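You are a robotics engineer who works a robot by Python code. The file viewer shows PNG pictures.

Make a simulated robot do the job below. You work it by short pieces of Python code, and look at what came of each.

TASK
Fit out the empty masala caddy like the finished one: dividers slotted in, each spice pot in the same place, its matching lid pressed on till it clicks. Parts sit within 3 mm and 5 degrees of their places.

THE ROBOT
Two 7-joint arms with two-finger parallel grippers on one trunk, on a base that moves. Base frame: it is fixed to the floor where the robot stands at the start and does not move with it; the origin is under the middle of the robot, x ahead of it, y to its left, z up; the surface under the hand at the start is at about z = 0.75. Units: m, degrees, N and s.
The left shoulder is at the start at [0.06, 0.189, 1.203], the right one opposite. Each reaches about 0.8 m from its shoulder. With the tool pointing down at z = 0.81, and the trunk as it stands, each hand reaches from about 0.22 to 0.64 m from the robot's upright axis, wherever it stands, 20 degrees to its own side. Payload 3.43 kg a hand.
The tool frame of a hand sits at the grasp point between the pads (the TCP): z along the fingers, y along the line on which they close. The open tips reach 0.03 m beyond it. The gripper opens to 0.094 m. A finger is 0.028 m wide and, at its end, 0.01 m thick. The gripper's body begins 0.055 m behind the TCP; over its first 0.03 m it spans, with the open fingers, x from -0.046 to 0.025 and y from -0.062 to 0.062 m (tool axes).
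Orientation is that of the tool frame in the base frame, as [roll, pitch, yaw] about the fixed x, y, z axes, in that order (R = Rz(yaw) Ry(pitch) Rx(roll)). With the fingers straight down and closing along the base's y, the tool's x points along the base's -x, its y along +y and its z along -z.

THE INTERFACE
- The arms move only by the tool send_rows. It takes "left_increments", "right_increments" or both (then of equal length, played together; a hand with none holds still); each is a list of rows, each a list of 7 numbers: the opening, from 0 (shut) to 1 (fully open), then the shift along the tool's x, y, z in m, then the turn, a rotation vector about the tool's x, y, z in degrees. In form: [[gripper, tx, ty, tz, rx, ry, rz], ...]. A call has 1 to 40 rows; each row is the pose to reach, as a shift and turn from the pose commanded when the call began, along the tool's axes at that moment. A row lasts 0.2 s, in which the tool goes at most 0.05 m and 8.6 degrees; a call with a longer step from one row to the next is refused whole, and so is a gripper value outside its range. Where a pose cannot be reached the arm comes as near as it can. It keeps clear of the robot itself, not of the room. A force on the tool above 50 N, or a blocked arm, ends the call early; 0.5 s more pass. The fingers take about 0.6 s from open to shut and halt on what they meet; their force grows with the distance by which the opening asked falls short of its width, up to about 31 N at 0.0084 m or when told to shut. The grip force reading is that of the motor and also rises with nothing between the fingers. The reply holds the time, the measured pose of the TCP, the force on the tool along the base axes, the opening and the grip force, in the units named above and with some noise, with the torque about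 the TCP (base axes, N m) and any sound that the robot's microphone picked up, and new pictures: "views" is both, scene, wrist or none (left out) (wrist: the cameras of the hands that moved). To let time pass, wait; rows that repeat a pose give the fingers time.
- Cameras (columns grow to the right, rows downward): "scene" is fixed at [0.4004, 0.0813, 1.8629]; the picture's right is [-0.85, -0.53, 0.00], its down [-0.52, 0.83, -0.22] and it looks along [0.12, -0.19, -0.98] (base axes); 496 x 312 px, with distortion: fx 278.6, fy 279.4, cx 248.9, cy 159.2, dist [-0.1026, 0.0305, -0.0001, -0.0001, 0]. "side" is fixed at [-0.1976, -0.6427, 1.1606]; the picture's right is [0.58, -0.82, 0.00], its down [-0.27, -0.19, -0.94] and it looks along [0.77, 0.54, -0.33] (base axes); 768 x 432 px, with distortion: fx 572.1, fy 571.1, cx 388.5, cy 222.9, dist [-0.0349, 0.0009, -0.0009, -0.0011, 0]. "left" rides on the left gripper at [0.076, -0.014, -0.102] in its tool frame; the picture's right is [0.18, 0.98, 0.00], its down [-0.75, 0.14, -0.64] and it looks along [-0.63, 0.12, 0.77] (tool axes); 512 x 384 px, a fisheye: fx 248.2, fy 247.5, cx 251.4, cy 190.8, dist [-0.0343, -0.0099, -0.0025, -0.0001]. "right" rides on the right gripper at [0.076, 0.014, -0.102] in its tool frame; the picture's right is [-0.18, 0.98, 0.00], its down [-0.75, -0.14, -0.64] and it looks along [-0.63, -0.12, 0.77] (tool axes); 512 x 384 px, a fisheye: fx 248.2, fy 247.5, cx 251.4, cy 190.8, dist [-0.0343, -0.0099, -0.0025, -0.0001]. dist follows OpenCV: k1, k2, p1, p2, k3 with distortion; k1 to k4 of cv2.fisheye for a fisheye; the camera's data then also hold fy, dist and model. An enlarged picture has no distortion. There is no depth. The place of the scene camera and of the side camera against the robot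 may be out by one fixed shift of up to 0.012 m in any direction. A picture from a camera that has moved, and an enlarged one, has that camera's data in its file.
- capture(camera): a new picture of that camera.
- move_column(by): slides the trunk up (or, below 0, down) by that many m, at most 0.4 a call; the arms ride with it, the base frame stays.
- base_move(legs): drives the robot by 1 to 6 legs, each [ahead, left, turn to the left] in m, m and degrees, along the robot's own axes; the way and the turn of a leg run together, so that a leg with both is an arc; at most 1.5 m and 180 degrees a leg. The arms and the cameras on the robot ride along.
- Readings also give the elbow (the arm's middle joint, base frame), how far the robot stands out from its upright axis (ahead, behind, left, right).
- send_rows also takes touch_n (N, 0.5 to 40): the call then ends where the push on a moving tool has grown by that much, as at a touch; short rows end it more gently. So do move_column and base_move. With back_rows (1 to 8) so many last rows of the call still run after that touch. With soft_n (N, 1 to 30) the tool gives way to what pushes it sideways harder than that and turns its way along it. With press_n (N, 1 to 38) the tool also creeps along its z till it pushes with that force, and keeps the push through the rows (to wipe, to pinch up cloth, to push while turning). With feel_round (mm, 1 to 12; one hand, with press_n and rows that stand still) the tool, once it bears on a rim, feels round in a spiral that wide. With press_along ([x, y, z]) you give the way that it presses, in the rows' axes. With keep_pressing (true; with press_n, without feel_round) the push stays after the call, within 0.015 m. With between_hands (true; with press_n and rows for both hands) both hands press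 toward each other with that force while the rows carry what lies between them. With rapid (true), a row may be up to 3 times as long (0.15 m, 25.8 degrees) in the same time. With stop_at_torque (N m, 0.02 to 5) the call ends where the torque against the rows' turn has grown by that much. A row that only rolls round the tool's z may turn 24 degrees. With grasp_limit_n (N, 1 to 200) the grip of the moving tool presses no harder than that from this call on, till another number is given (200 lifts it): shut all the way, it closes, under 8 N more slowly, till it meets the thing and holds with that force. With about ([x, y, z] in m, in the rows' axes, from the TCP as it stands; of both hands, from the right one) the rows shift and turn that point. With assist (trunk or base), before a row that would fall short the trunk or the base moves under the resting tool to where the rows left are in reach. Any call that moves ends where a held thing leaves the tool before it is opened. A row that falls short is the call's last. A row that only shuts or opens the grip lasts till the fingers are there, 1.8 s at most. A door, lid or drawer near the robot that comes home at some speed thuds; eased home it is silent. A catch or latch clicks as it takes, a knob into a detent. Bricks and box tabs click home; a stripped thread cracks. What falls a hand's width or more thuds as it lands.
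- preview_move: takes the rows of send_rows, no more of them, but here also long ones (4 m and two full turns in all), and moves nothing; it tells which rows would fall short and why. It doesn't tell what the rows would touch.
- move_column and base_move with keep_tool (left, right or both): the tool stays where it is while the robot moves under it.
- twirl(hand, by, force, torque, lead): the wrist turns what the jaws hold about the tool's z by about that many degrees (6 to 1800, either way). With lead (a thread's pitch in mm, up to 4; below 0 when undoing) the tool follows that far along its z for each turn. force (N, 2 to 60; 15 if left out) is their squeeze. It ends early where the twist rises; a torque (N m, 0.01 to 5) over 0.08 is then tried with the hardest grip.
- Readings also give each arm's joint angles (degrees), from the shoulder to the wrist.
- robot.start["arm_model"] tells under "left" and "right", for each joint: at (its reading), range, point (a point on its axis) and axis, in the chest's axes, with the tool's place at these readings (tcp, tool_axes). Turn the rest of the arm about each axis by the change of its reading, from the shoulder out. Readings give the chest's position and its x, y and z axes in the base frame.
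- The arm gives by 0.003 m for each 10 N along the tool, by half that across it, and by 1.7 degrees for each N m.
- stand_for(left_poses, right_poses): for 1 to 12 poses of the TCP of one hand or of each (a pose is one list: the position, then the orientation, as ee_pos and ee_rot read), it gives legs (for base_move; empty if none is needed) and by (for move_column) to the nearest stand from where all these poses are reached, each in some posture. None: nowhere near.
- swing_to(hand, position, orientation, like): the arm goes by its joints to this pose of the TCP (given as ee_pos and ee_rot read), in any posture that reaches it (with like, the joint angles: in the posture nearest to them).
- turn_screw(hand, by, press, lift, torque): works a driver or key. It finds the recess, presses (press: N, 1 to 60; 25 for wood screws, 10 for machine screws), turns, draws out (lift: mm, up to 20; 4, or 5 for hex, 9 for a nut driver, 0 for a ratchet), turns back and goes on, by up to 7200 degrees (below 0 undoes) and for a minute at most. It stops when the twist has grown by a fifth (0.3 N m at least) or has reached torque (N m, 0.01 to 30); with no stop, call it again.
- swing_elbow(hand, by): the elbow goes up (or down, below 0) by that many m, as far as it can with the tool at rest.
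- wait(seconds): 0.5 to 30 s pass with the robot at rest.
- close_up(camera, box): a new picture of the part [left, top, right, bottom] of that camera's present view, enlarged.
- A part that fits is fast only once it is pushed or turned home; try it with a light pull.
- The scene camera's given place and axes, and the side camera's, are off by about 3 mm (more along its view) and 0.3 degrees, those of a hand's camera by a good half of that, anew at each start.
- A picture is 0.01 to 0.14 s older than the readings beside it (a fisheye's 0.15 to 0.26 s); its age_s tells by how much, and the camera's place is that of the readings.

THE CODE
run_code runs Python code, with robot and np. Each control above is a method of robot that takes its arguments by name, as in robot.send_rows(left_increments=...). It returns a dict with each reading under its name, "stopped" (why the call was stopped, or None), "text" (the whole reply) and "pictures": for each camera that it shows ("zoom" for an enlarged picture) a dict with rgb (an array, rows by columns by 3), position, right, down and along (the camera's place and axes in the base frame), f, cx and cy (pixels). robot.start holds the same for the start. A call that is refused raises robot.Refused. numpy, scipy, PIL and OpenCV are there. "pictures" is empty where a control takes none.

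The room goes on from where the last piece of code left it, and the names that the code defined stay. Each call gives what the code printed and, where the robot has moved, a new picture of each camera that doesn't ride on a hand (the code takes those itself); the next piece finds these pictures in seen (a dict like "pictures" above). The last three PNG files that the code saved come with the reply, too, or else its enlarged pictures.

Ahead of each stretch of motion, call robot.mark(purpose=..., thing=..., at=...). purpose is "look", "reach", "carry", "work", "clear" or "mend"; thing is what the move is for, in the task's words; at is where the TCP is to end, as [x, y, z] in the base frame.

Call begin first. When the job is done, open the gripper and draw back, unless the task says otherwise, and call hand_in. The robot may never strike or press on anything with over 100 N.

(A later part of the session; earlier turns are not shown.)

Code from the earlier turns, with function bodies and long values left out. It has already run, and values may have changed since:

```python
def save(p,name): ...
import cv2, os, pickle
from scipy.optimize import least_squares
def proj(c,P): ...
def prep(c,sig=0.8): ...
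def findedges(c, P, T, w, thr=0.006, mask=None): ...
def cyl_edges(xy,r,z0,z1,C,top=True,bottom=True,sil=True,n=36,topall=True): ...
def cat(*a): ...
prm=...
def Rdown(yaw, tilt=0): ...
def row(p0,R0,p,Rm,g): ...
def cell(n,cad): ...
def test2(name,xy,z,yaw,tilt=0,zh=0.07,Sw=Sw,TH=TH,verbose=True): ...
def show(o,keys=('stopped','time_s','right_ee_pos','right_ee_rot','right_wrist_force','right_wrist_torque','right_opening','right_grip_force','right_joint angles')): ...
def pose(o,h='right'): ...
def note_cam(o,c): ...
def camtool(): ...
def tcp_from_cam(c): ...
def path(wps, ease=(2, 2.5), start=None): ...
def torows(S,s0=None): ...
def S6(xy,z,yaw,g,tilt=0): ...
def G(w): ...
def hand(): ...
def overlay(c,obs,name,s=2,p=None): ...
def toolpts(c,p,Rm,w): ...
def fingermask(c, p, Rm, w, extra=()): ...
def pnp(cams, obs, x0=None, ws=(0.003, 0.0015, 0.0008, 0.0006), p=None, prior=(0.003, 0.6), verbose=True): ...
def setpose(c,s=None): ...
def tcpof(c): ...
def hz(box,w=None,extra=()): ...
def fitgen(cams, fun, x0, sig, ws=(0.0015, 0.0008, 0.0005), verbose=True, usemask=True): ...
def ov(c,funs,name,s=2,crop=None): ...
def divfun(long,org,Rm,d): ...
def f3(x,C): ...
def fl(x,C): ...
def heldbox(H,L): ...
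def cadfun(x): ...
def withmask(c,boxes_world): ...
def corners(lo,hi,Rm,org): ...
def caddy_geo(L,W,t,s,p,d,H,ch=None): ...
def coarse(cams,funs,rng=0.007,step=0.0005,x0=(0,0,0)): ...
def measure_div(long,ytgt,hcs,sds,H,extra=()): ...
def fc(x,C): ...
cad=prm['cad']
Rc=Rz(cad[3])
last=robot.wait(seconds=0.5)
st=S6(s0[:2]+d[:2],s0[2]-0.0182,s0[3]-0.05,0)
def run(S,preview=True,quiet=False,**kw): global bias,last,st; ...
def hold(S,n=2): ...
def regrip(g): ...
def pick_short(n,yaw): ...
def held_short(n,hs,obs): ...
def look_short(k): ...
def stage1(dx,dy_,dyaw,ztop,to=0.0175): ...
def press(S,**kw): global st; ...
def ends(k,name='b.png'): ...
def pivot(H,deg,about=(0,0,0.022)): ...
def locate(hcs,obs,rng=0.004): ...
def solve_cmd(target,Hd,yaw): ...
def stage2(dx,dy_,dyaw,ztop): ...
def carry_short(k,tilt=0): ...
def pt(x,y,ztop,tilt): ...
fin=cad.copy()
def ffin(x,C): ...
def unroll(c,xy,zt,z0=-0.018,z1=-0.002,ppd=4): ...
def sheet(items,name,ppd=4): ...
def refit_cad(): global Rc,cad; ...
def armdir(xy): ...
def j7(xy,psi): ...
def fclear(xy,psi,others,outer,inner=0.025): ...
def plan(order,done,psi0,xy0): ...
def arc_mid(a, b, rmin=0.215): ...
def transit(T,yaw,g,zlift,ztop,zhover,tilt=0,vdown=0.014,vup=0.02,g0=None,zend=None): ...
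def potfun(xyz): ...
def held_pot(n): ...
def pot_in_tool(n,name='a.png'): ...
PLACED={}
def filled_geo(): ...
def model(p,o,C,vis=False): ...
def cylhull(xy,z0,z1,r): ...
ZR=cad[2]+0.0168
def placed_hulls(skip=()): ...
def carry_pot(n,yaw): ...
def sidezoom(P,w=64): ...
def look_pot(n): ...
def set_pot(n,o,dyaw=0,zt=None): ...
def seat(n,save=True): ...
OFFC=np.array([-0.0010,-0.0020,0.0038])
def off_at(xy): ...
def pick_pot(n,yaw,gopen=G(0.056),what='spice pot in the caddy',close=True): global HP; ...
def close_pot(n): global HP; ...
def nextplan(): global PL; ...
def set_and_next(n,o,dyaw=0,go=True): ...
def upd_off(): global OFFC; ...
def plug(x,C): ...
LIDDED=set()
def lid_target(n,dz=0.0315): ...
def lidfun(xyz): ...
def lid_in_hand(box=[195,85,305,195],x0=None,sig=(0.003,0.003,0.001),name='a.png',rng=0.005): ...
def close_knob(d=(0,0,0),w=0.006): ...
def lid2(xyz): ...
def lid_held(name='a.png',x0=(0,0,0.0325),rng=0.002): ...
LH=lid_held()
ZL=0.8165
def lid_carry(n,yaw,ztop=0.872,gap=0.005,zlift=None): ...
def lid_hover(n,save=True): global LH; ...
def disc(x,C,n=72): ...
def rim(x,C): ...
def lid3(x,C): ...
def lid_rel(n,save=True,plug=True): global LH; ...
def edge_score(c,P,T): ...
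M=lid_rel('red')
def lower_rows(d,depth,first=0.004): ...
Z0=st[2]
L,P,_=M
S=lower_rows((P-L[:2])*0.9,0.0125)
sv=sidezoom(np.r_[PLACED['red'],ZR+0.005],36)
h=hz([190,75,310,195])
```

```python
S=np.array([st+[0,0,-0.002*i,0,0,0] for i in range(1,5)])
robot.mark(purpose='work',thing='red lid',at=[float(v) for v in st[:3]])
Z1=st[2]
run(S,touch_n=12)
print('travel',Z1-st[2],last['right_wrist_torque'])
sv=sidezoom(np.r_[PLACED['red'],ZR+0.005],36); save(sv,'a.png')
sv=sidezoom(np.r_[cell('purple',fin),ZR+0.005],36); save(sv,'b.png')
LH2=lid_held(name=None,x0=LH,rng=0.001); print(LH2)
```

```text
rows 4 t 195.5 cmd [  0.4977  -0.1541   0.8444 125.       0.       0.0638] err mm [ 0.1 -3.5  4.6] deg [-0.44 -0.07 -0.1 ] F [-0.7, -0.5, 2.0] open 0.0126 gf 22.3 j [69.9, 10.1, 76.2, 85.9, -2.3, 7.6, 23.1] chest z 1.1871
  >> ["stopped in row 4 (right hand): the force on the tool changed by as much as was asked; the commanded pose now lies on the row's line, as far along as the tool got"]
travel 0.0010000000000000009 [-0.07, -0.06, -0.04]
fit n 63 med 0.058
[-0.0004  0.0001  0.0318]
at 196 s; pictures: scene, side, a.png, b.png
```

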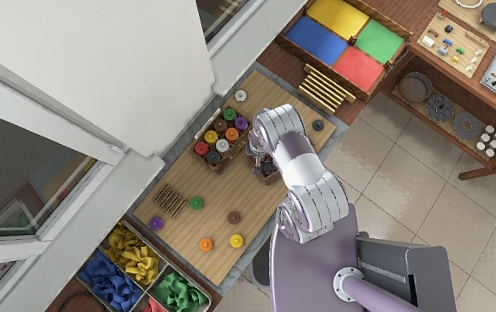

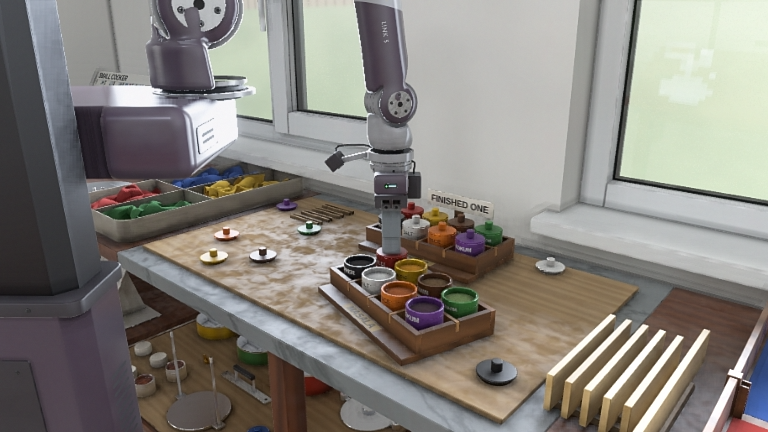

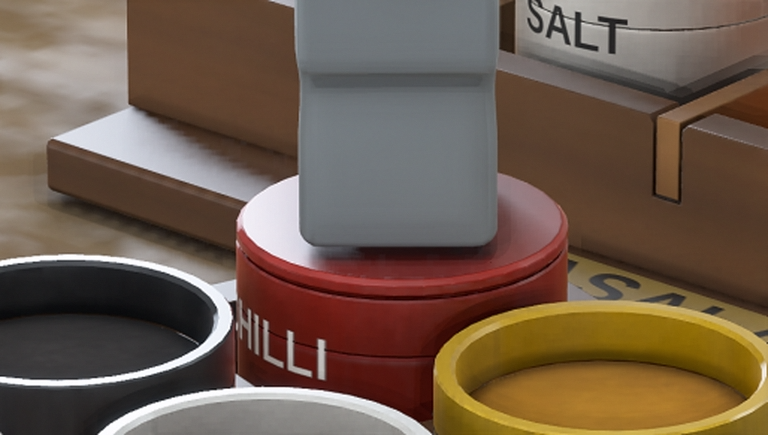

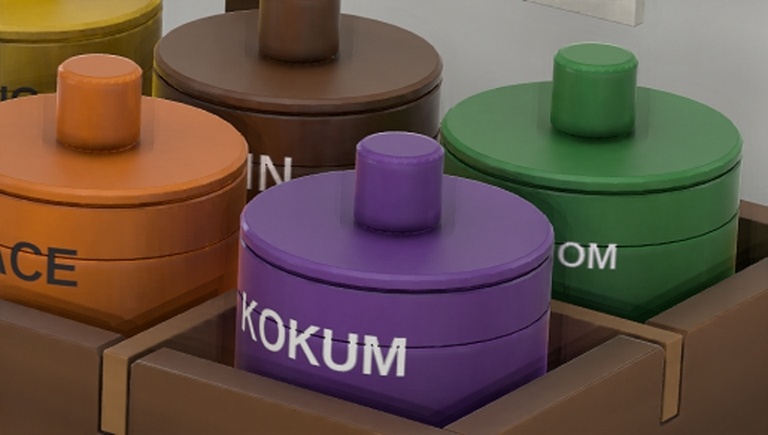

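```python
def lidded_side(n,z=None,name=None,sz=0.0002):
    z=ZL if z is None else z
    p0=st[:3]+OFFC; Rm=Rdown(st[3]); sv=sidezoom(np.r_[PLACED[n],ZR+0.005],36); sv['mask']=fingermask(sv,p0,Rm,last['right_opening']); C=sv['position']
    near=[m for m in PLACED if m!=n and np.linalg.norm(PLACED[m]-C[:2])<np.linalg.norm(PLACED[n]-C[:2])-0.01]
    sv=withmask(sv,[cylhull(PLACED[m],cad[2],ZR+(0.003 if m in LIDDED else 0),0.0255) for m in near]+[cylhull(PLACED[m],ZR,ZR+0.017,0.008) for m in near if m in LIDDED])
    def f(x,C):
        P,T=cat(cyl_edges(x[:2],prm['lid'][0],x[2]-0.0018,x[2],C,sil=False,topall=False,n=96),cyl_edges(x[:2],0.0249,x[2]-0.018,x[2]-0.004,C,top=False,bottom=False)); return P,T,np.ones(len(P),bool)
    g=np.r_[PLACED[n],z]; e=np.array(sv['right'])
    gr=[(a,b) for a in np.arange(-0.0025,0.00251,0.00025) for b in np.arange(-0.0015,0.00151,0.0002)]
    a,b=gr[int(np.argmax([edge_score(sv,*f(g+a*e+[0,0,b],C)[:2]) for a,b in gr]))]
    x=fitgen([sv],f,g+a*e+[0,0,b],[.001,.001,.001],ws=(0.0005,0.0004),verbose=False)
    if name: ov(sv,[lambda C:f(x,C)],name,1.4)
    xz=C+(x-C)*(z-C[2])/(x[2]-C[2])
    print(n,'free',np.round((x-g)*1e3,2),'on z: from cell (caddy axes)',np.round(Rc.T@np.r_[xz[:2]-cell(n,cad),0]*1e3,2)[:2])
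    return x,xz
x,xz=lidded_side('red',name='a.png')
Zs=st[2]
robot.mark(purpose='work',thing='red lid',at=[float(v) for v in st[:3]+[0,0,0.004]])
run(np.array([st+[0,0,0.002,0,0,0],st+[0,0,0.004,0,0,0]]),preview=False)
x2,_=lidded_side('red',z=ZL+0.003,name='b.png')
```

```text
red free [ 0.12 -1.46  0.5 ] on z: from cell (caddy axes) [-0.09 -0.41]
rows 2 t 196.3 cmd [  0.4977  -0.1541   0.8484 125.       0.       0.0638] err mm [-1.8 -4.8  4.9] deg [-0.34  0.13  0.1 ] F [0.0, 0.2, -0.1] open 0.0126 gf 22.3 j [70.0, 9.5, 75.9, 86.4, -2.0, 8.0, 22.7] chest z 1.1872
red free [ 0.11 -1.46  0.41] on z: from cell (caddy axes) [-0.21 -0.6 ]
at 196 s; pictures: scene, side, a.png, b.png
```

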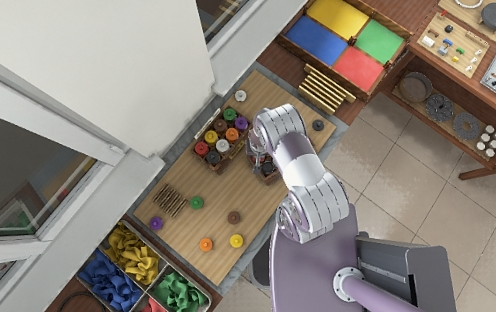

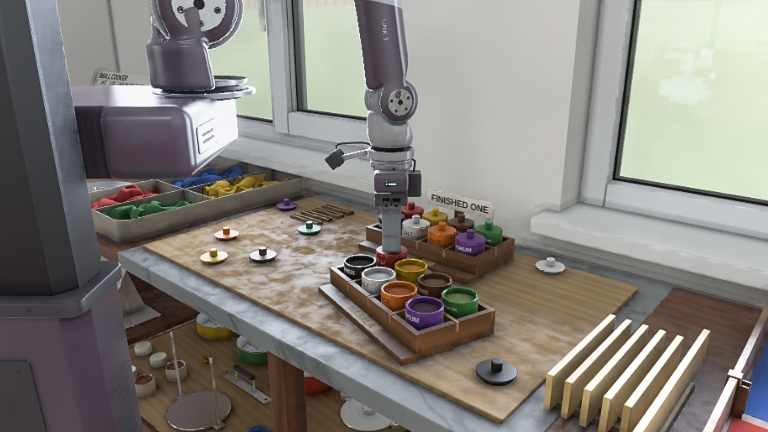

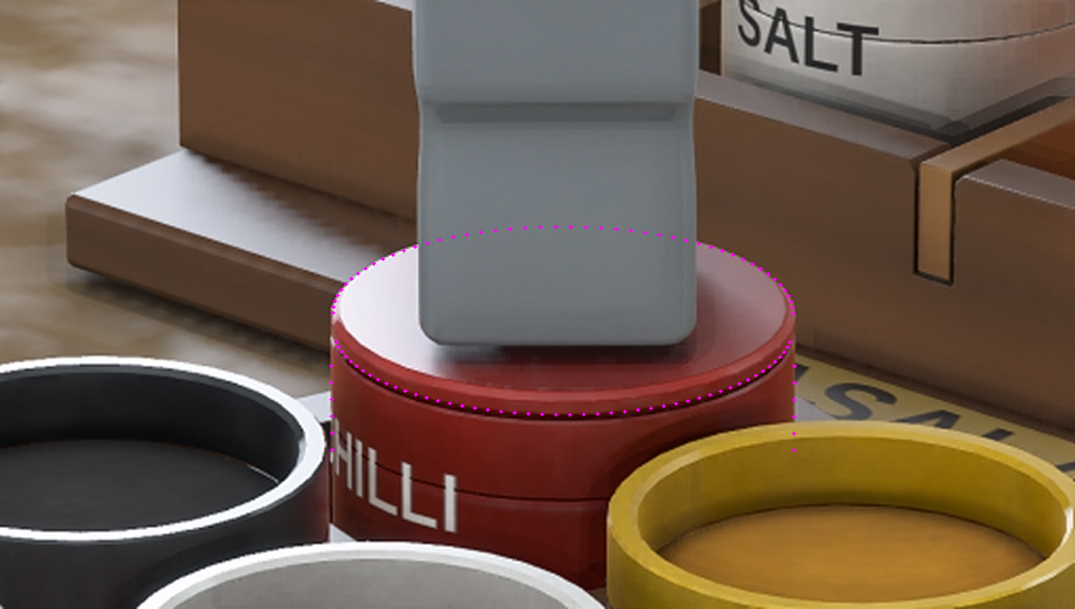

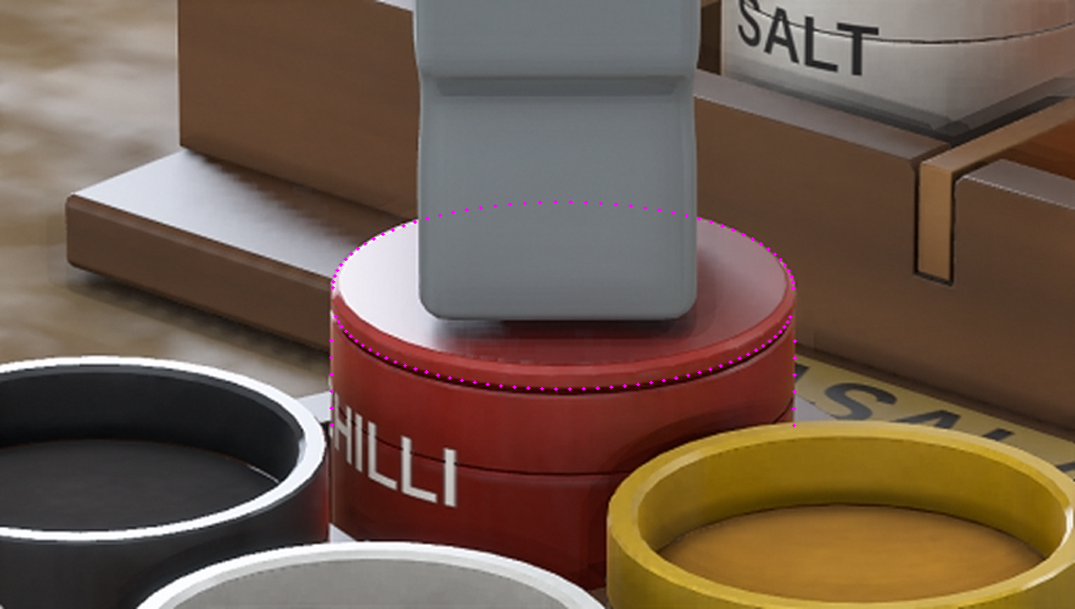

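```python
def set_release(n,d=(0,0),dz=-0.0038):
    a=st+[d[0]*0.7,d[1]*0.7,dz*0.5,0,0,0]; b=st+[d[0],d[1],dz,0,0,0]
    robot.mark(purpose='work',thing=n+' lid',at=[float(v) for v in b[:3]])
    run(np.array([a,b]),preview=False)
    robot.mark(purpose='clear',thing=n+' lid',at=[float(st[0]),float(st[1]),0.875])
    regrip(G(0.03)); LIDDED.add(n)
def go_lid(n,yaw,ztop=0.878):
    T=lid_target(n,0.0328)
    S=transit(T,yaw,G(0.03),max(st[2]+0.016,0.862),ztop,T[2]+0.02,vdown=0.012,vup=0.016,zend=T[2])
    robot.mark(purpose='reach',thing=n+' lid',at=[float(v) for v in T])
    run(hold(S,1))
    def f(xyz):
        return lid2(xyz)
    z=hz([195,85,305,195]); p,Rm=tcpof(z); g=p+Rm@np.array([0,0,0.0328])
    g=g-coarse([z],[lid2(g)],0.005,step=0.00025)
    x=fitgen([z],lambda x,C:lid2(x)(C),g,(0.003,0.003,0.002),ws=(0.001,0.0006,0.0004)); ov(z,[lid2(x)],'a.png',1.5)
    print('lid in tool',np.round(Rm.T@(x-p)*1e3,2)); return x-p
set_release('red')
D=go_lid('black',125)
x,xz=lidded_side('red',name='b.png')
```

```text
rows 2 t 197.0 cmd [  0.4977  -0.1541   0.8446 125.       0.       0.0638] err mm [-1.5 -3.5  4.7] deg [-0.34  0.13  0.1 ] F [-1.2, -0.6, -0.6] open 0.0126 gf 22.1 j [69.9, 10.2, 76.1, 86.0, -2.0, 7.7, 22.7] chest z 1.1873
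rows 1 t 197.5 cmd [  0.4977  -0.1541   0.8446 125.       0.       0.3191] err mm [-2.1 -3.3  5.6] deg [-0.13 -0.34 -0.2 ] F [-0.4, 0.7, 0.1] open 0.0297 gf 0.2 j [70.4, 10.4, 75.9, 86.2, 1.4, 7.2, 18.9] chest z 1.1872
rows 15 t 201.4 cmd [  0.3585  -0.4062   0.7948 125.       0.       0.3191] err mm [-1.2 -2.5  6.2] deg [ 0.01 -0.36  0.1 ] F [-0.2, 0.1, -0.2] open 0.0297 gf 0.1 j [115.0, 44.6, 55.4, 55.4, 0.8, 24.5, -25.1] chest z 1.1856
fit n 65 med 0.036
lid in tool [-0.01  0.71 34.82]
red free [-0.52 -1.2   0.67] on z: from cell (caddy axes) [-0.56 -0.06]
at 201 s; pictures: scene, side, a.png, b.png
```

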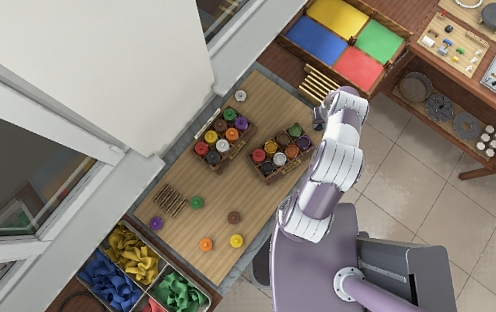

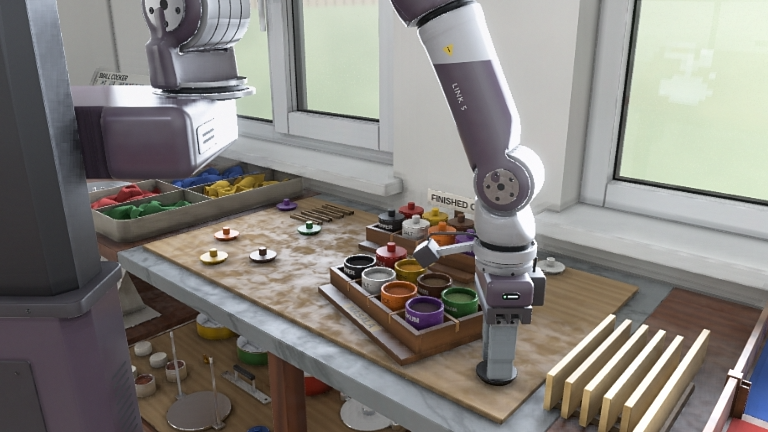

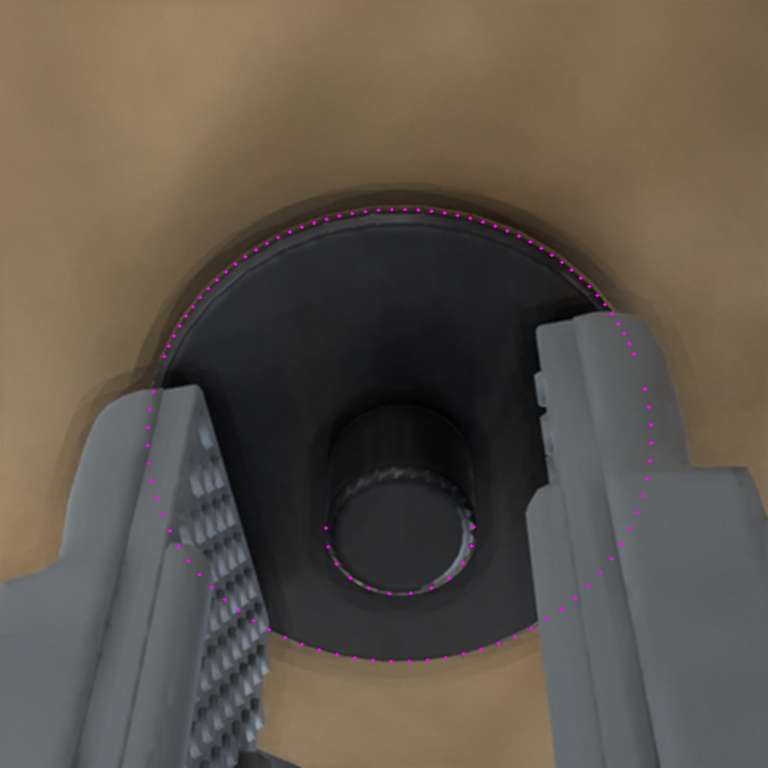

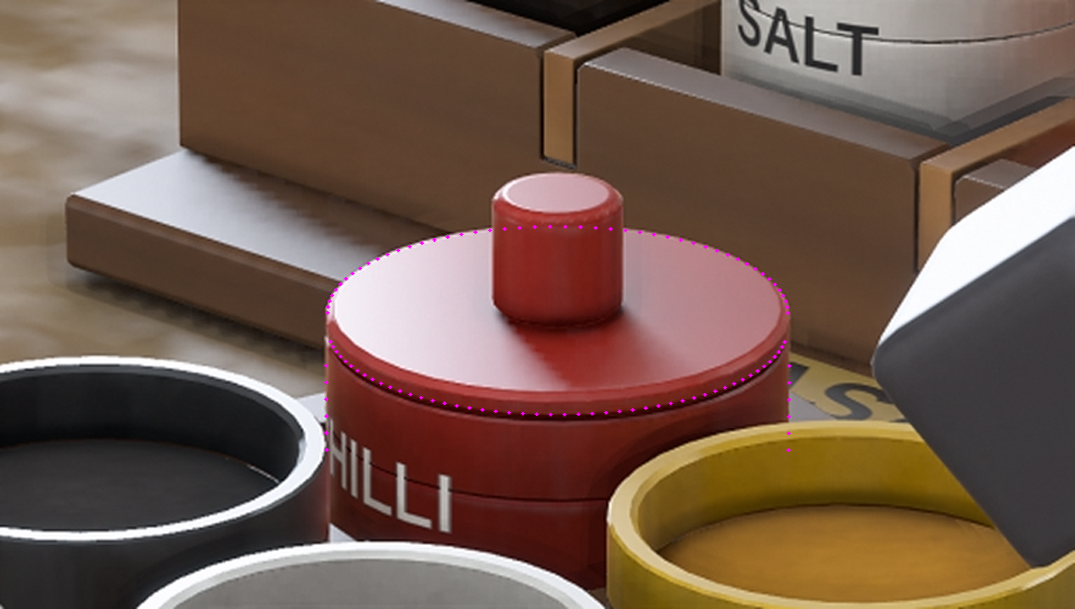

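```python
PLACED['red']=xz[:2]
def grab_and_carry(n,D,yaw,ztop=0.875):
    global LH,M
    d=np.r_[D[:2]*(np.linalg.norm(D[:2])>0.001),D[2]+0.0318]
    robot.mark(purpose='reach',thing=n+' lid',at=[float(v) for v in st[:3]+d])
    close_knob(d)
    LH=lid_held(name='c.png',x0=(0,0,0.032)); print('LH',LH)
    assert 0.011<last['right_opening']<0.0145 and last['right_grip_force']>15 and abs(LH[0])<0.003 and abs(LH[1])<0.001 and abs(LH[2]-0.032)<0.002
    T,S=lid_carry(n,yaw,ztop=ztop)
    robot.mark(purpose='carry',thing=n+' lid',at=[float(v) for v in T])
    run(hold(S,2))
    M=lid_rel(n)
OFFC=np.array([-0.0009,-0.0035,0.0026])
grab_and_carry('black',D,125)
```

```text
rows 3 t 202.1 cmd [  0.3585  -0.4062   0.7918 125.       0.       0.0638] err mm [-0.5 -3.4  5.3] deg [ 0.09 -0.3   0.1 ] F [-0.2, 0.6, 0.9] open 0.0128 gf 23.4 j [115.0, 45.4, 55.2, 54.9, 0.8, 24.5, -25.0] chest z 1.1857
fit n 65 med 0.106
LH [-0.0005  0.0003  0.031 ]
rows 15 t 205.8 cmd [  0.4444  -0.1311   0.8551 125.       0.       0.0638] err mm [-1.3 -2.   3.5] deg [-0.25 -0.17 -0.  ] F [0.0, -0.2, 0.1] open 0.0128 gf 23.4 j [73.0, 1.9, 78.6, 99.6, 3.3, -0.4, 14.4] chest z 1.1853
fit n 63 med 0.034
n [87, 84, 23] med 0.119 LH [ 0.42  0.32 30.04] lid-pot mm [-1.79  0.47 15.28] pot-cell [ 0.6  -1.19] model-cmd [-2.39 -4.05  3.7 ]
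at 206 s; pictures: scene, side, c.png, a.png, b.png
```

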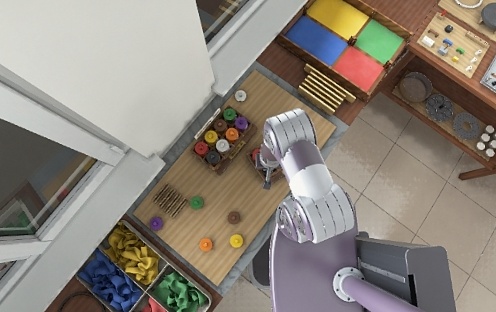

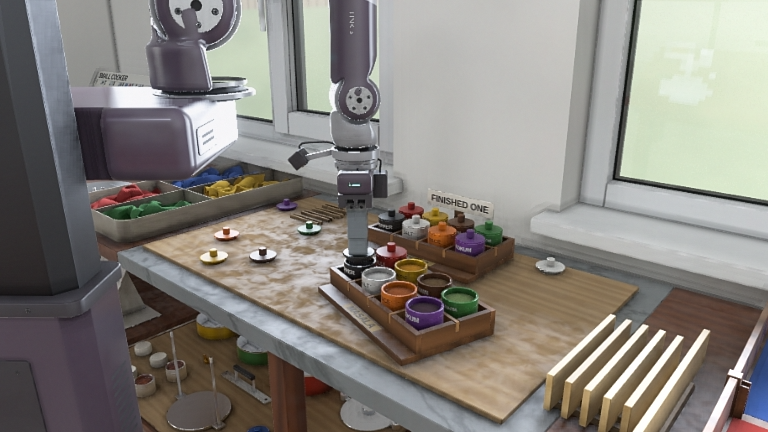

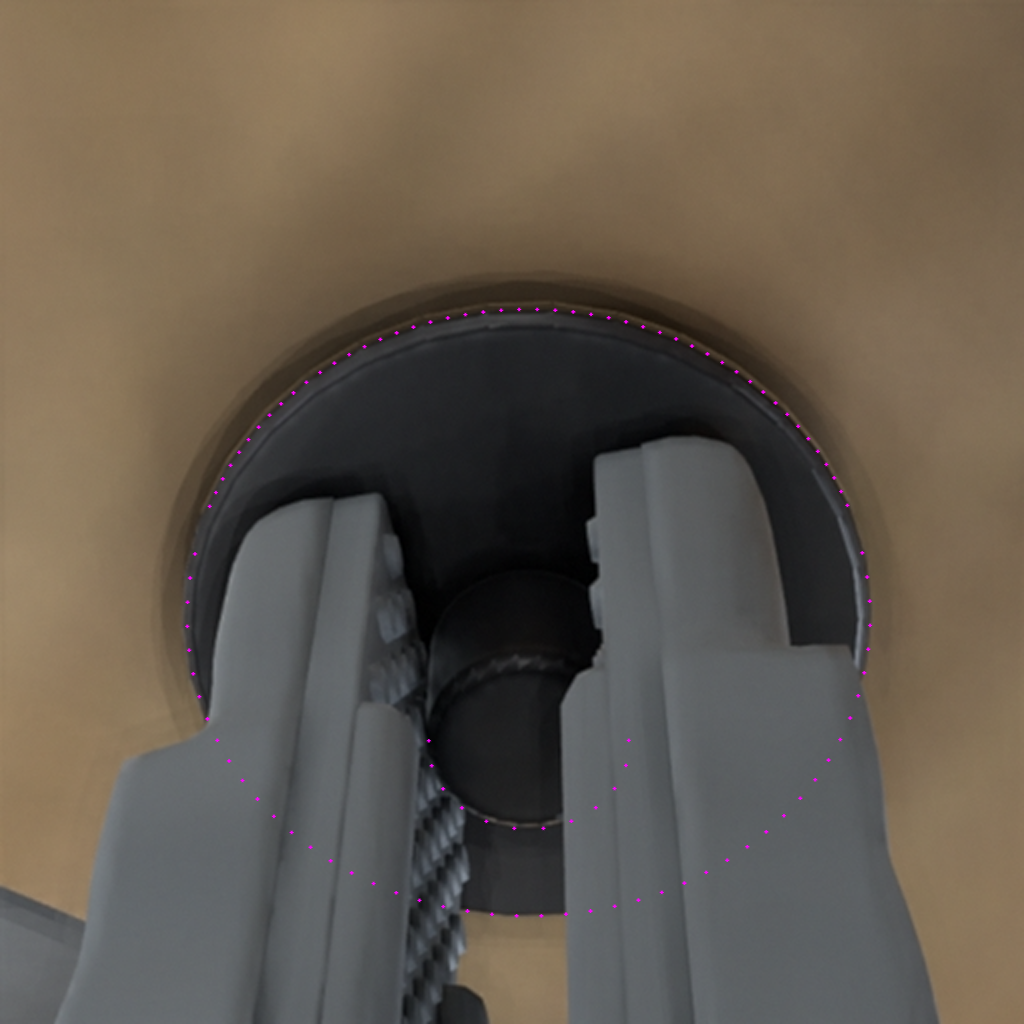

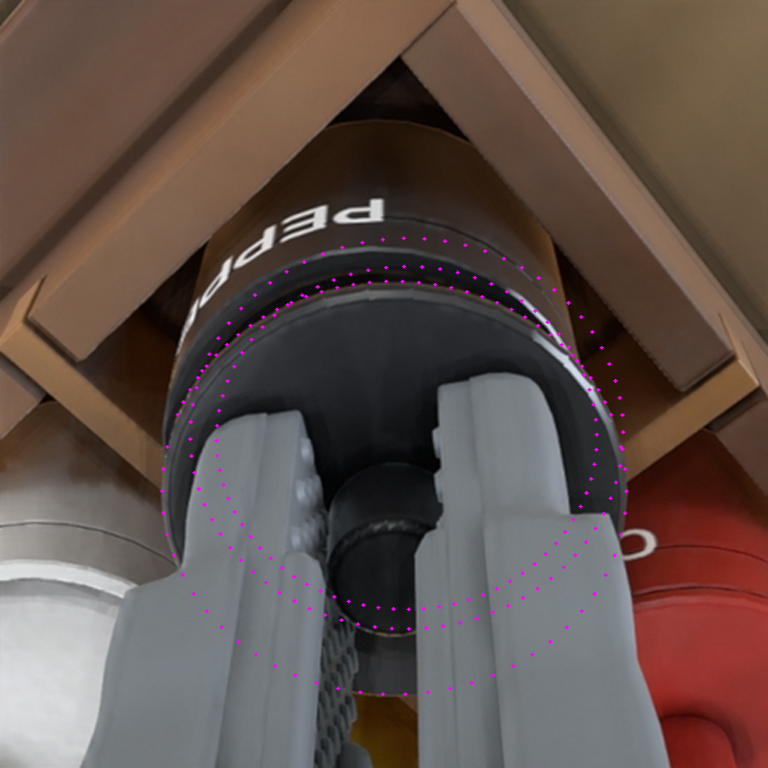

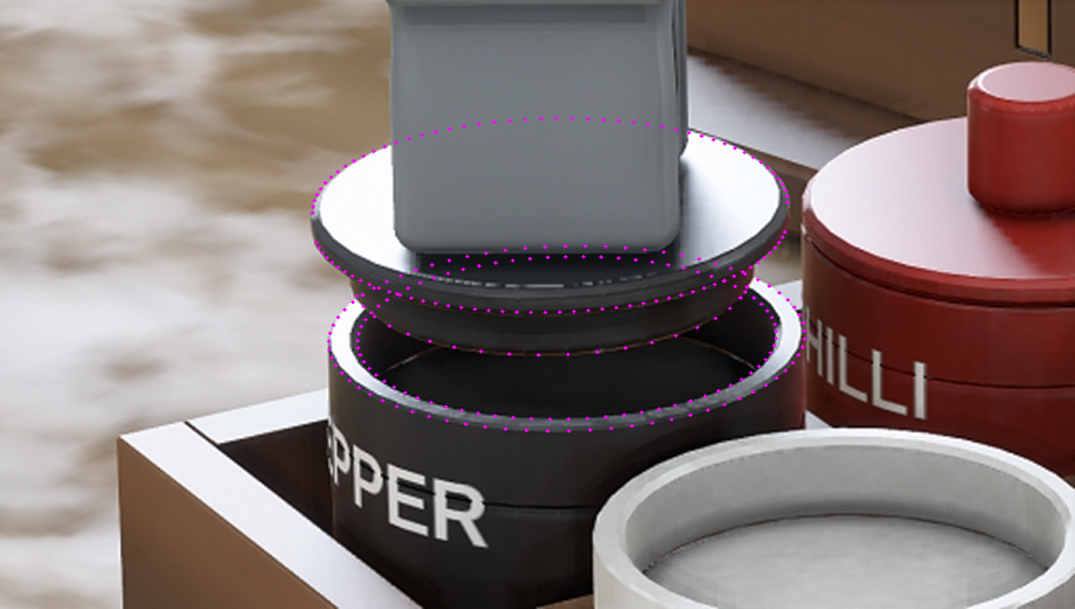

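```python
def rimb(x,C):
    d=C[:2]-x[:2]; a0=np.arctan2(d[1],d[0]); hh=np.arccos(0.0249/np.linalg.norm(d)); zz=x[2]-np.linspace(0.001,0.02,20)
    Ps=[np.c_[np.full(20,x[0]+0.0249*np.cos(a0+s*hh)),np.full(20,x[1]+0.0249*np.sin(a0+s*hh)),zz] for s in(-1,1)]
    P,T,_=rim(x,C); P=np.vstack([P]+Ps); T=np.vstack([T,np.tile([0,0,1.],(40,1))]); return P,T,np.ones(len(P),bool)
def lid_rel(n,save=True,plug=True,rng=0.0045):
    h=hz([190,75,310,195]); p0,Rm=tcpof(h); L0=p0+Rm@LH; g=np.r_[PLACED[n],ZR]; Lg=L0+OFFC
    sv=sidezoom(np.r_[PLACED[n],ZR+0.005],36); sv['mask']=fingermask(sv,p0+OFFC,Rm,last['right_opening']); C=sv['position']
    e=np.array(sv['right']); lf=lid3 if plug else disc
    near=[m for m in PLACED if m!=n and np.linalg.norm(PLACED[m]-C[:2])<np.linalg.norm(PLACED[n]-C[:2])-0.01]
    sv=withmask(sv,[cylhull(PLACED[m],cad[2],ZR+(0.003 if m in LIDDED else 0),0.0255) for m in near]+[cylhull(PLACED[m],ZR,ZR+0.017,0.008) for m in near if m in LIDDED]); prep(sv); prep(h)
    gr=[(a,b) for a in np.arange(-0.004,0.00401,0.00025) for b in np.arange(-0.004,0.00401,0.0002)]
    sc=[edge_score(sv,*lf(Lg+a*e+[0,0,b],C)[:2]) for a,b in gr]; a,b=gr[int(np.argmax(sc))]; L=Lg+a*e+[0,0,b]; P=g.copy()
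    lh=lambda L:[cylhull(L[:2],L[2]-0.002,L[2]+0.0003,0.0251),cylhull(L[:2],L[2]-0.0085,L[2],0.0212)]
    hm=withmask(h,lh(L0)); Ch=h['position']
    gr=[(a,b) for a in np.arange(-rng,rng+1e-5,0.0002) for b in np.arange(-0.001,0.00101,0.0002)]
    ds=(L-C)/np.linalg.norm(L-C); ds/=np.linalg.norm(ds[:2])
    sc=[edge_score(hm,*rimb(P-(L+a*ds+b*e)+L0,Ch)[:2]) for a,b in gr]; a,b=gr[int(np.argmax(sc))]; L=L+a*ds
    x=np.r_[L,P[:2]]; x0=np.r_[Lg,g[:2]]; sig=np.array([.003,.003,.003,.0005,.0005])
    F=[(sv,lambda x:lf(x[:3],C),lambda x:sv['mask']),(sv,lambda x:rim(np.r_[x[3:],ZR],C),lambda x:withmask(sv,lh(x[:3]))['mask']),(h,lambda x:rimb(np.r_[x[3:],ZR]-x[:3]+L0,Ch),lambda x:hm['mask'])]
    for w in (0.0008,0.0005,0.0004):
        Ms=[]
        for c,f,mk in F:
            Pp,Tt,_=f(x); d=((Pp-c['position'])@c['along']).mean()
            uv,nn,s_,ok=findedges(c,Pp,Tt,max(2,w*c['f']/d),mask=mk(x)); Ms.append((c,f,np.where(ok)[0],uv[ok],nn[ok],(np.minimum(s_/0.03,1)**.5*d/c['f']/0.00025)[ok]))
        def rr(z):
            o=[z]
            for c,f,i,uv,nn,wt in Ms:
                if len(i): ee=((proj(c,f(x0+z*sig)[0][i])-uv)*nn).sum(1)*wt; o.append(np.sign(ee)*np.sqrt(np.log1p(ee*ee)))
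            return np.concatenate(o)
        s=least_squares(rr,(x-x0)/sig); x=x0+s.x*sig
    print('n',[len(m[2]) for m in Ms],'med',np.round(np.median(np.abs(s.fun[5:]))*.25,3),'LH',np.round(LH*1e3,2),'lid-pot mm',np.round((x[:3]-np.r_[x[3:],ZR])*1e3,2),'pot-cell',np.round(Rc.T@np.r_[x[3:]-cell(n,cad),0]*1e3,2)[:2],'model-cmd',np.round((x[:3]-L0)*1e3,2))
    if save:
        ov(h,[lambda C_:F[2][1](x),lambda C_:disc(L0,C_)],'a.png',1.5); ov(sv,[lambda C_:F[0][1](x),lambda C_:F[1][1](x)],'b.png',1.4)
    return x[:3],x[3:],x[:3]-L0
LH=np.array([-0.0003,0.0002,0.0311])
M=lid_rel('black')
```

```text
n [86, 80, 52] med 0.105 LH [-0.3  0.2 31.1] lid-pot mm [ 0.92  2.41 13.93] pot-cell [ 0.39 -1.19] model-cmd [-0.19 -1.36  3.41]
at 206 s; pictures: a.png, b.png
```

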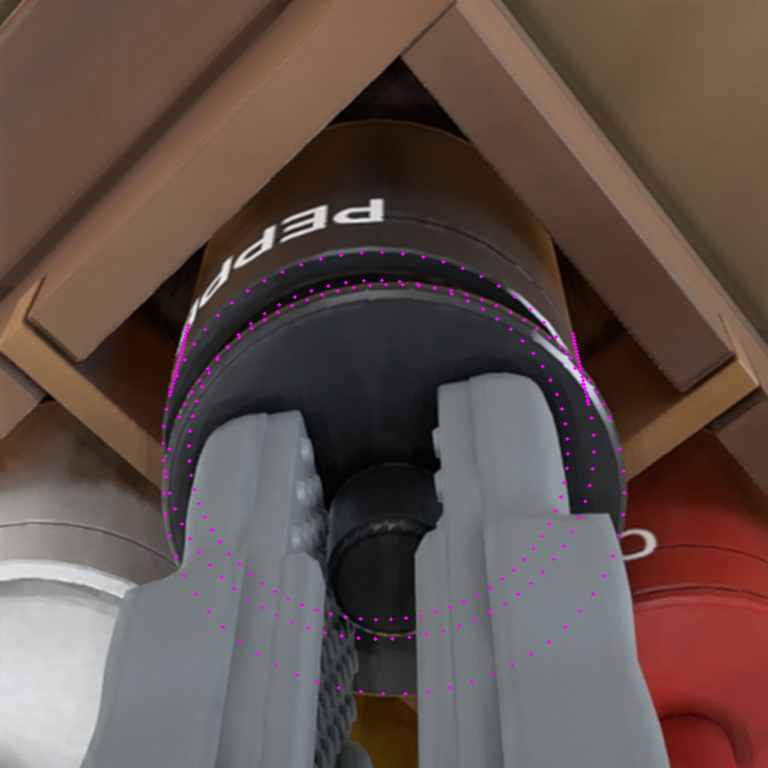

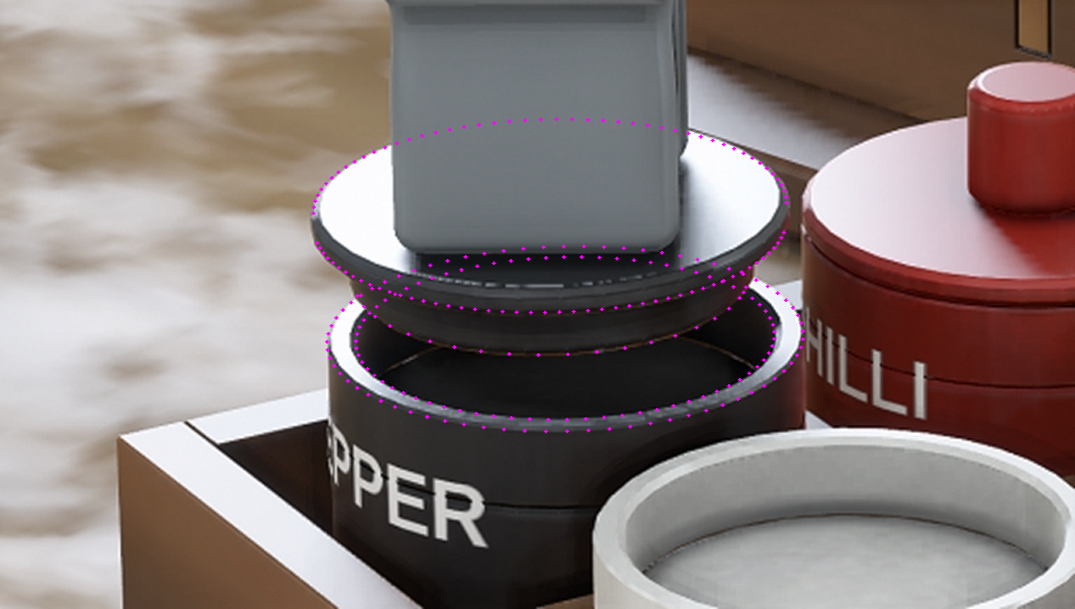

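```python
def align(n,gain=0.9):
    global M
    L,P,_=M; d=(P-L[:2])*gain; dz=-(L[2]-ZR-0.0082-0.0025); dz=min(dz,-0.001)
    S=np.array([st+[d[0]*f,d[1]*f,dz*q,0,0,0] for f,q in((0.6,0.35),(1,0.75),(1,1),(1,1))])
    robot.mark(purpose='carry',thing=n+' lid',at=[float(v) for v in S[-1][:3]])
    run(S,preview=False); M=lid_rel(n)
align('black')
```

```text
rows 4 t 206.8 cmd [  0.4435  -0.1332   0.8519 125.       0.       0.0638] err mm [-1.7 -2.6  4.5] deg [-0.25 -0.17 -0.  ] F [-0.1, -0.1, -0.3] open 0.0128 gf 23.3 j [73.7, 7.4, 74.3, 101.3, 2.8, -3.4, 14.1] chest z 1.186
n [89, 67, 85] med 0.109 LH [-0.3  0.2 31.1] lid-pot mm [-0.15 -1.23 10.1 ] pot-cell [ 0.72 -0.37] model-cmd [ 0.2  -2.21  2.8 ]
at 207 s; pictures: scene, side, a.png, b.png
```

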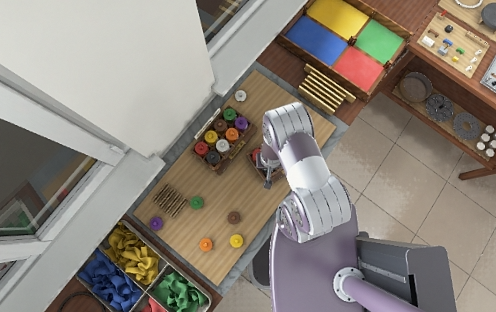

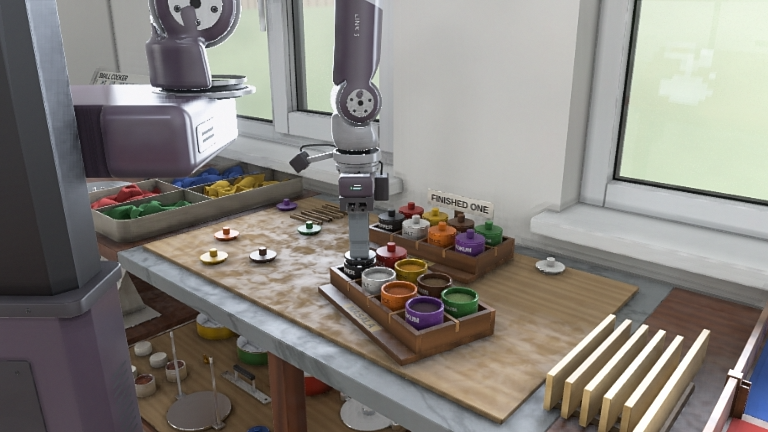

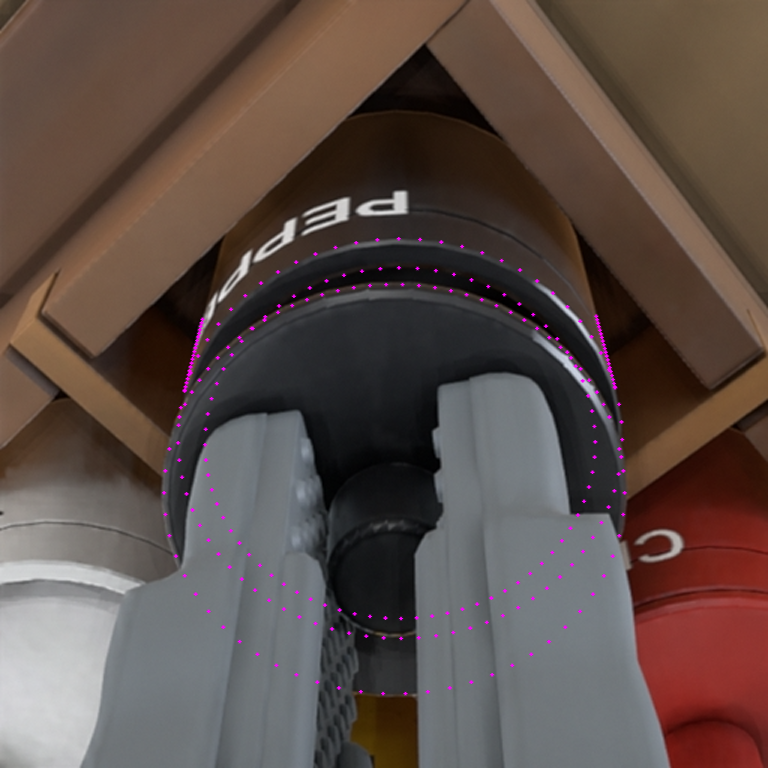

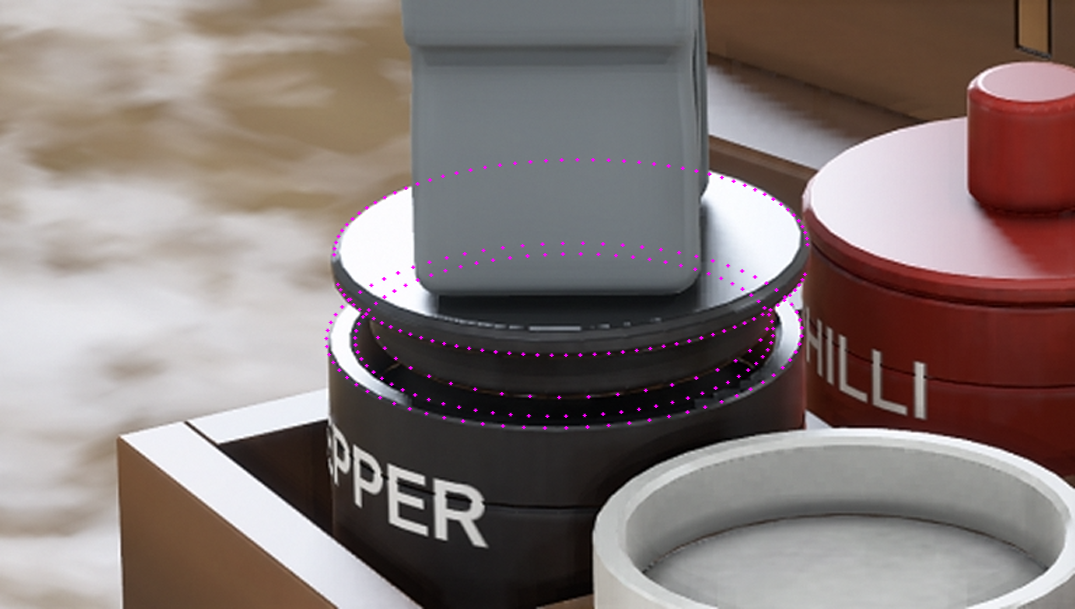

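```python
def press_home(n,gain=0.6,tn=10):
    L,P,_=M; d=(P-L[:2])*gain; depth=L[2]-ZL; Z0=st[2]
    S=[st+[d[0],d[1],-0.001,0,0,0]]; z=0.001
    while z<depth+0.007:
        z+=0.002; S.append(st+[d[0],d[1],-z,0,0,0])
    robot.mark(purpose='work',thing=n+' lid',at=[float(st[0]+d[0]),float(st[1]+d[1]),float(st[2]-depth)])
    run(np.array(S),touch_n=tn,preview=False)
    print('expected travel',round(depth*1e3,1),'travel',round((Z0-st[2])*1e3,1),'torque',last['right_wrist_torque'])
    return 'snap' in last['text']
def pull(n,d=(0,0)):
    robot.mark(purpose='work',thing=n+' lid',at=[float(v) for v in st[:3]+[d[0],d[1],0.004]])
    run(np.array([st+[0,0,0.002,0,0,0],st+[d[0],d[1],0.004,0,0,0]]),preview=False)
    return lidded_side(n,z=ZL+0.003,name='b.png')
ok=press_home('black')
x,xz=lidded_side('black',name='a.png')
if ok: x2,_=pull('black')
```

```text
rows 8 t 208.8 cmd [  0.4436  -0.1325   0.8435 125.       0.       0.0638] err mm [-3.3 -2.3  4.5] deg [-0.25 -0.17 -0.  ] F [-0.3, 0.2, 2.4] open 0.0128 gf 23.5 j [73.6, 12.7, 70.8, 102.5, 1.3, -6.3, 15.8] chest z 1.1863
  >> ['heard: snap', "stopped in row 8 (right hand): the force on the tool changed by as much as was asked; the commanded pose now lies on the row's line, as far along as the tool got"]
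expected travel 7.1 travel 8.4 torque [0.03, -0.01, 0.02]
black free [-0.24 -0.51 -0.44] on z: from cell (caddy axes) [ 0.17 -2.33]
rows 2 t 209.5 cmd [  0.4436  -0.1325   0.8475 125.       0.       0.0638] err mm [-1.6 -2.7  3.6] deg [-0.25 -0.17 -0.  ] F [-0.1, 0.0, -1.6] open 0.0128 gf 23.1 j [73.6, 11.9, 70.4, 103.4, 1.6, -6.0, 15.4] chest z 1.1864
black free [-0.25 -0.61  0.48] on z: from cell (caddy axes) [ 1.24 -0.49]
at 210 s; pictures: scene, side, a.png, b.png
```

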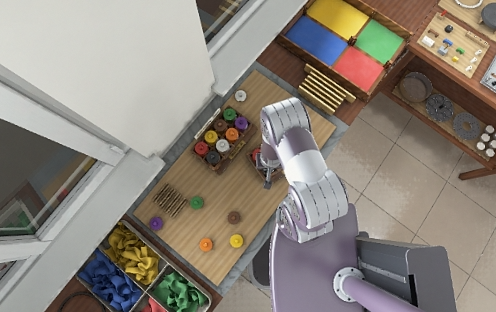

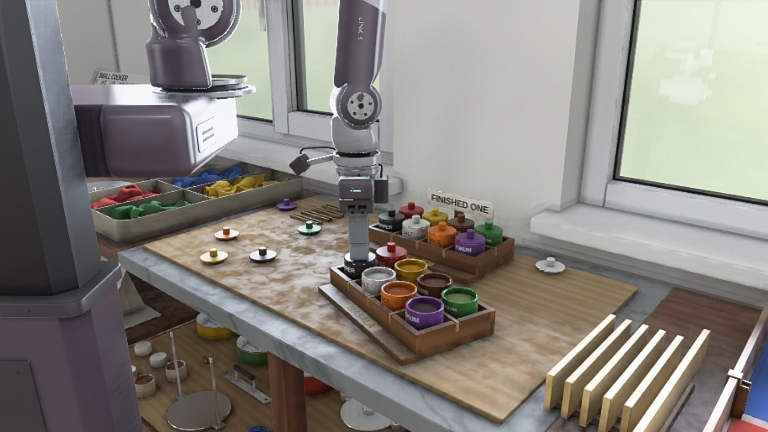

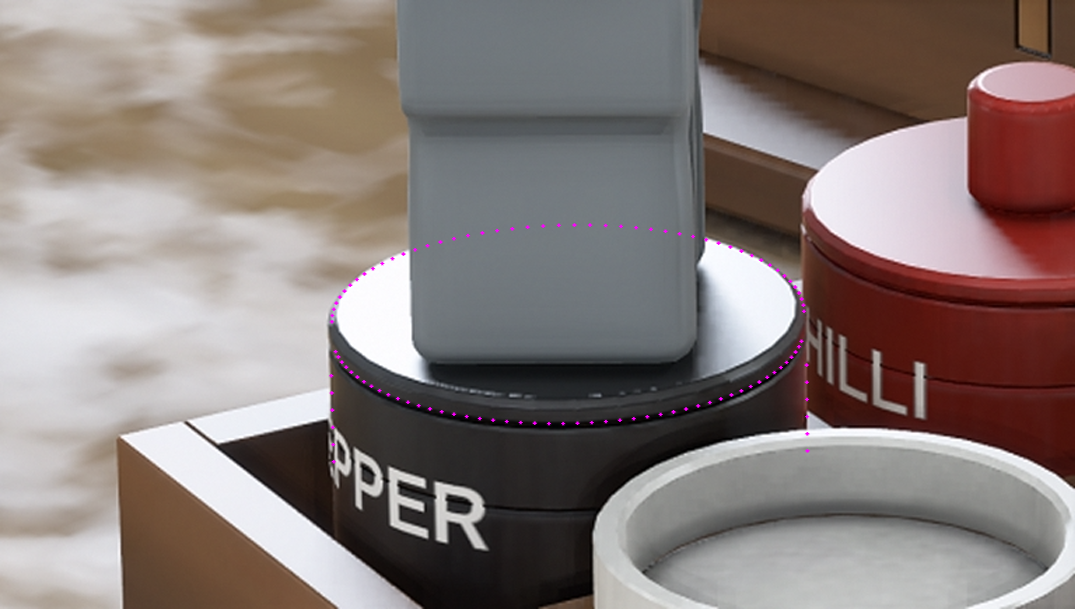

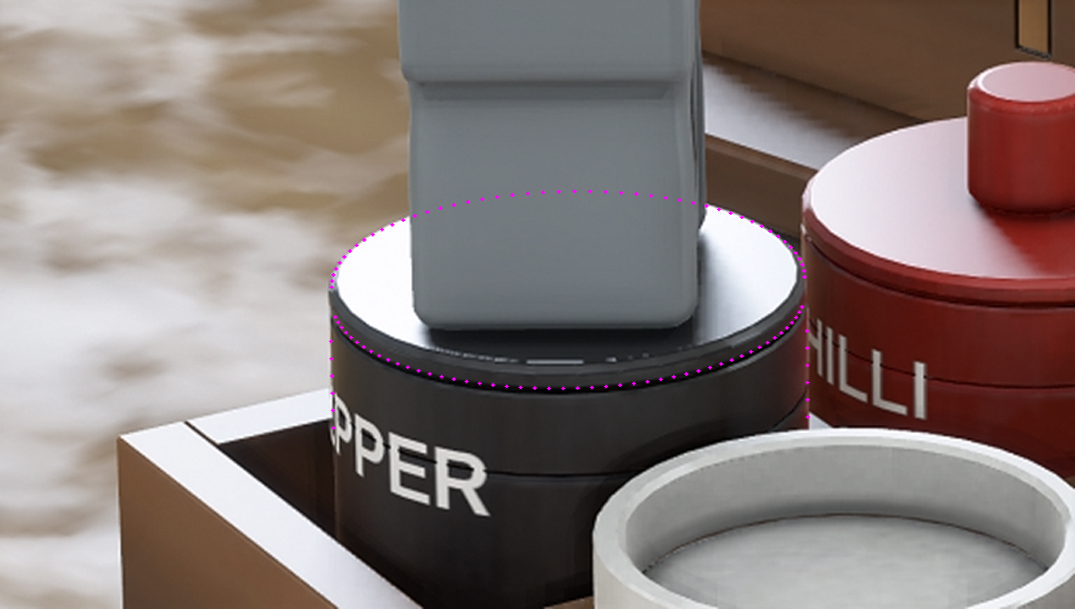

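```python
set_release('black',d=Rc[:2,1]*0.0007,dz=-0.004)
D=go_lid('yellow',130)
x,xz=lidded_side('black',name='b.png')
```

```text
rows 2 t 210.2 cmd [  0.4439  -0.1319   0.8435 125.       0.       0.0638] err mm [-1.1 -1.7  4.6] deg [-0.22 -0.03 -0.  ] F [-0.5, 0.4, 0.4] open 0.0128 gf 23.3 j [73.5, 12.7, 70.8, 102.6, 1.3, -6.4, 15.9] chest z 1.1864
rows 1 t 210.8 cmd [  0.4439  -0.1319   0.8435 125.       0.       0.3191] err mm [-0.9 -2.3  4.4] deg [-0.22 -0.03 -0.  ] F [-0.4, -0.9, 1.1] open 0.0298 gf 0.2 j [73.3, 12.6, 70.7, 102.7, 1.5, -6.2, 15.9] chest z 1.1864
rows 16 t 214.3 cmd [  0.3979   0.1671   0.796  130.       0.       0.3191] err mm [-1.4 -3.2  2.4] deg [-0.15 -0.13 -0.1 ] F [0.1, 0.0, -0.2] open 0.0298 gf 0.2 j [-20.9, 29.0, 67.5, 95.8, 0.9, -12.3, 105.7] chest z 1.1896
fit n 65 med 0.04
lid in tool [ 1.01 -0.06 32.48]
black free [-0.89 -0.57  0.05] on z: from cell (caddy axes) [ 0.14 -1.63]
at 214 s; pictures: scene, side, a.png, b.png
```

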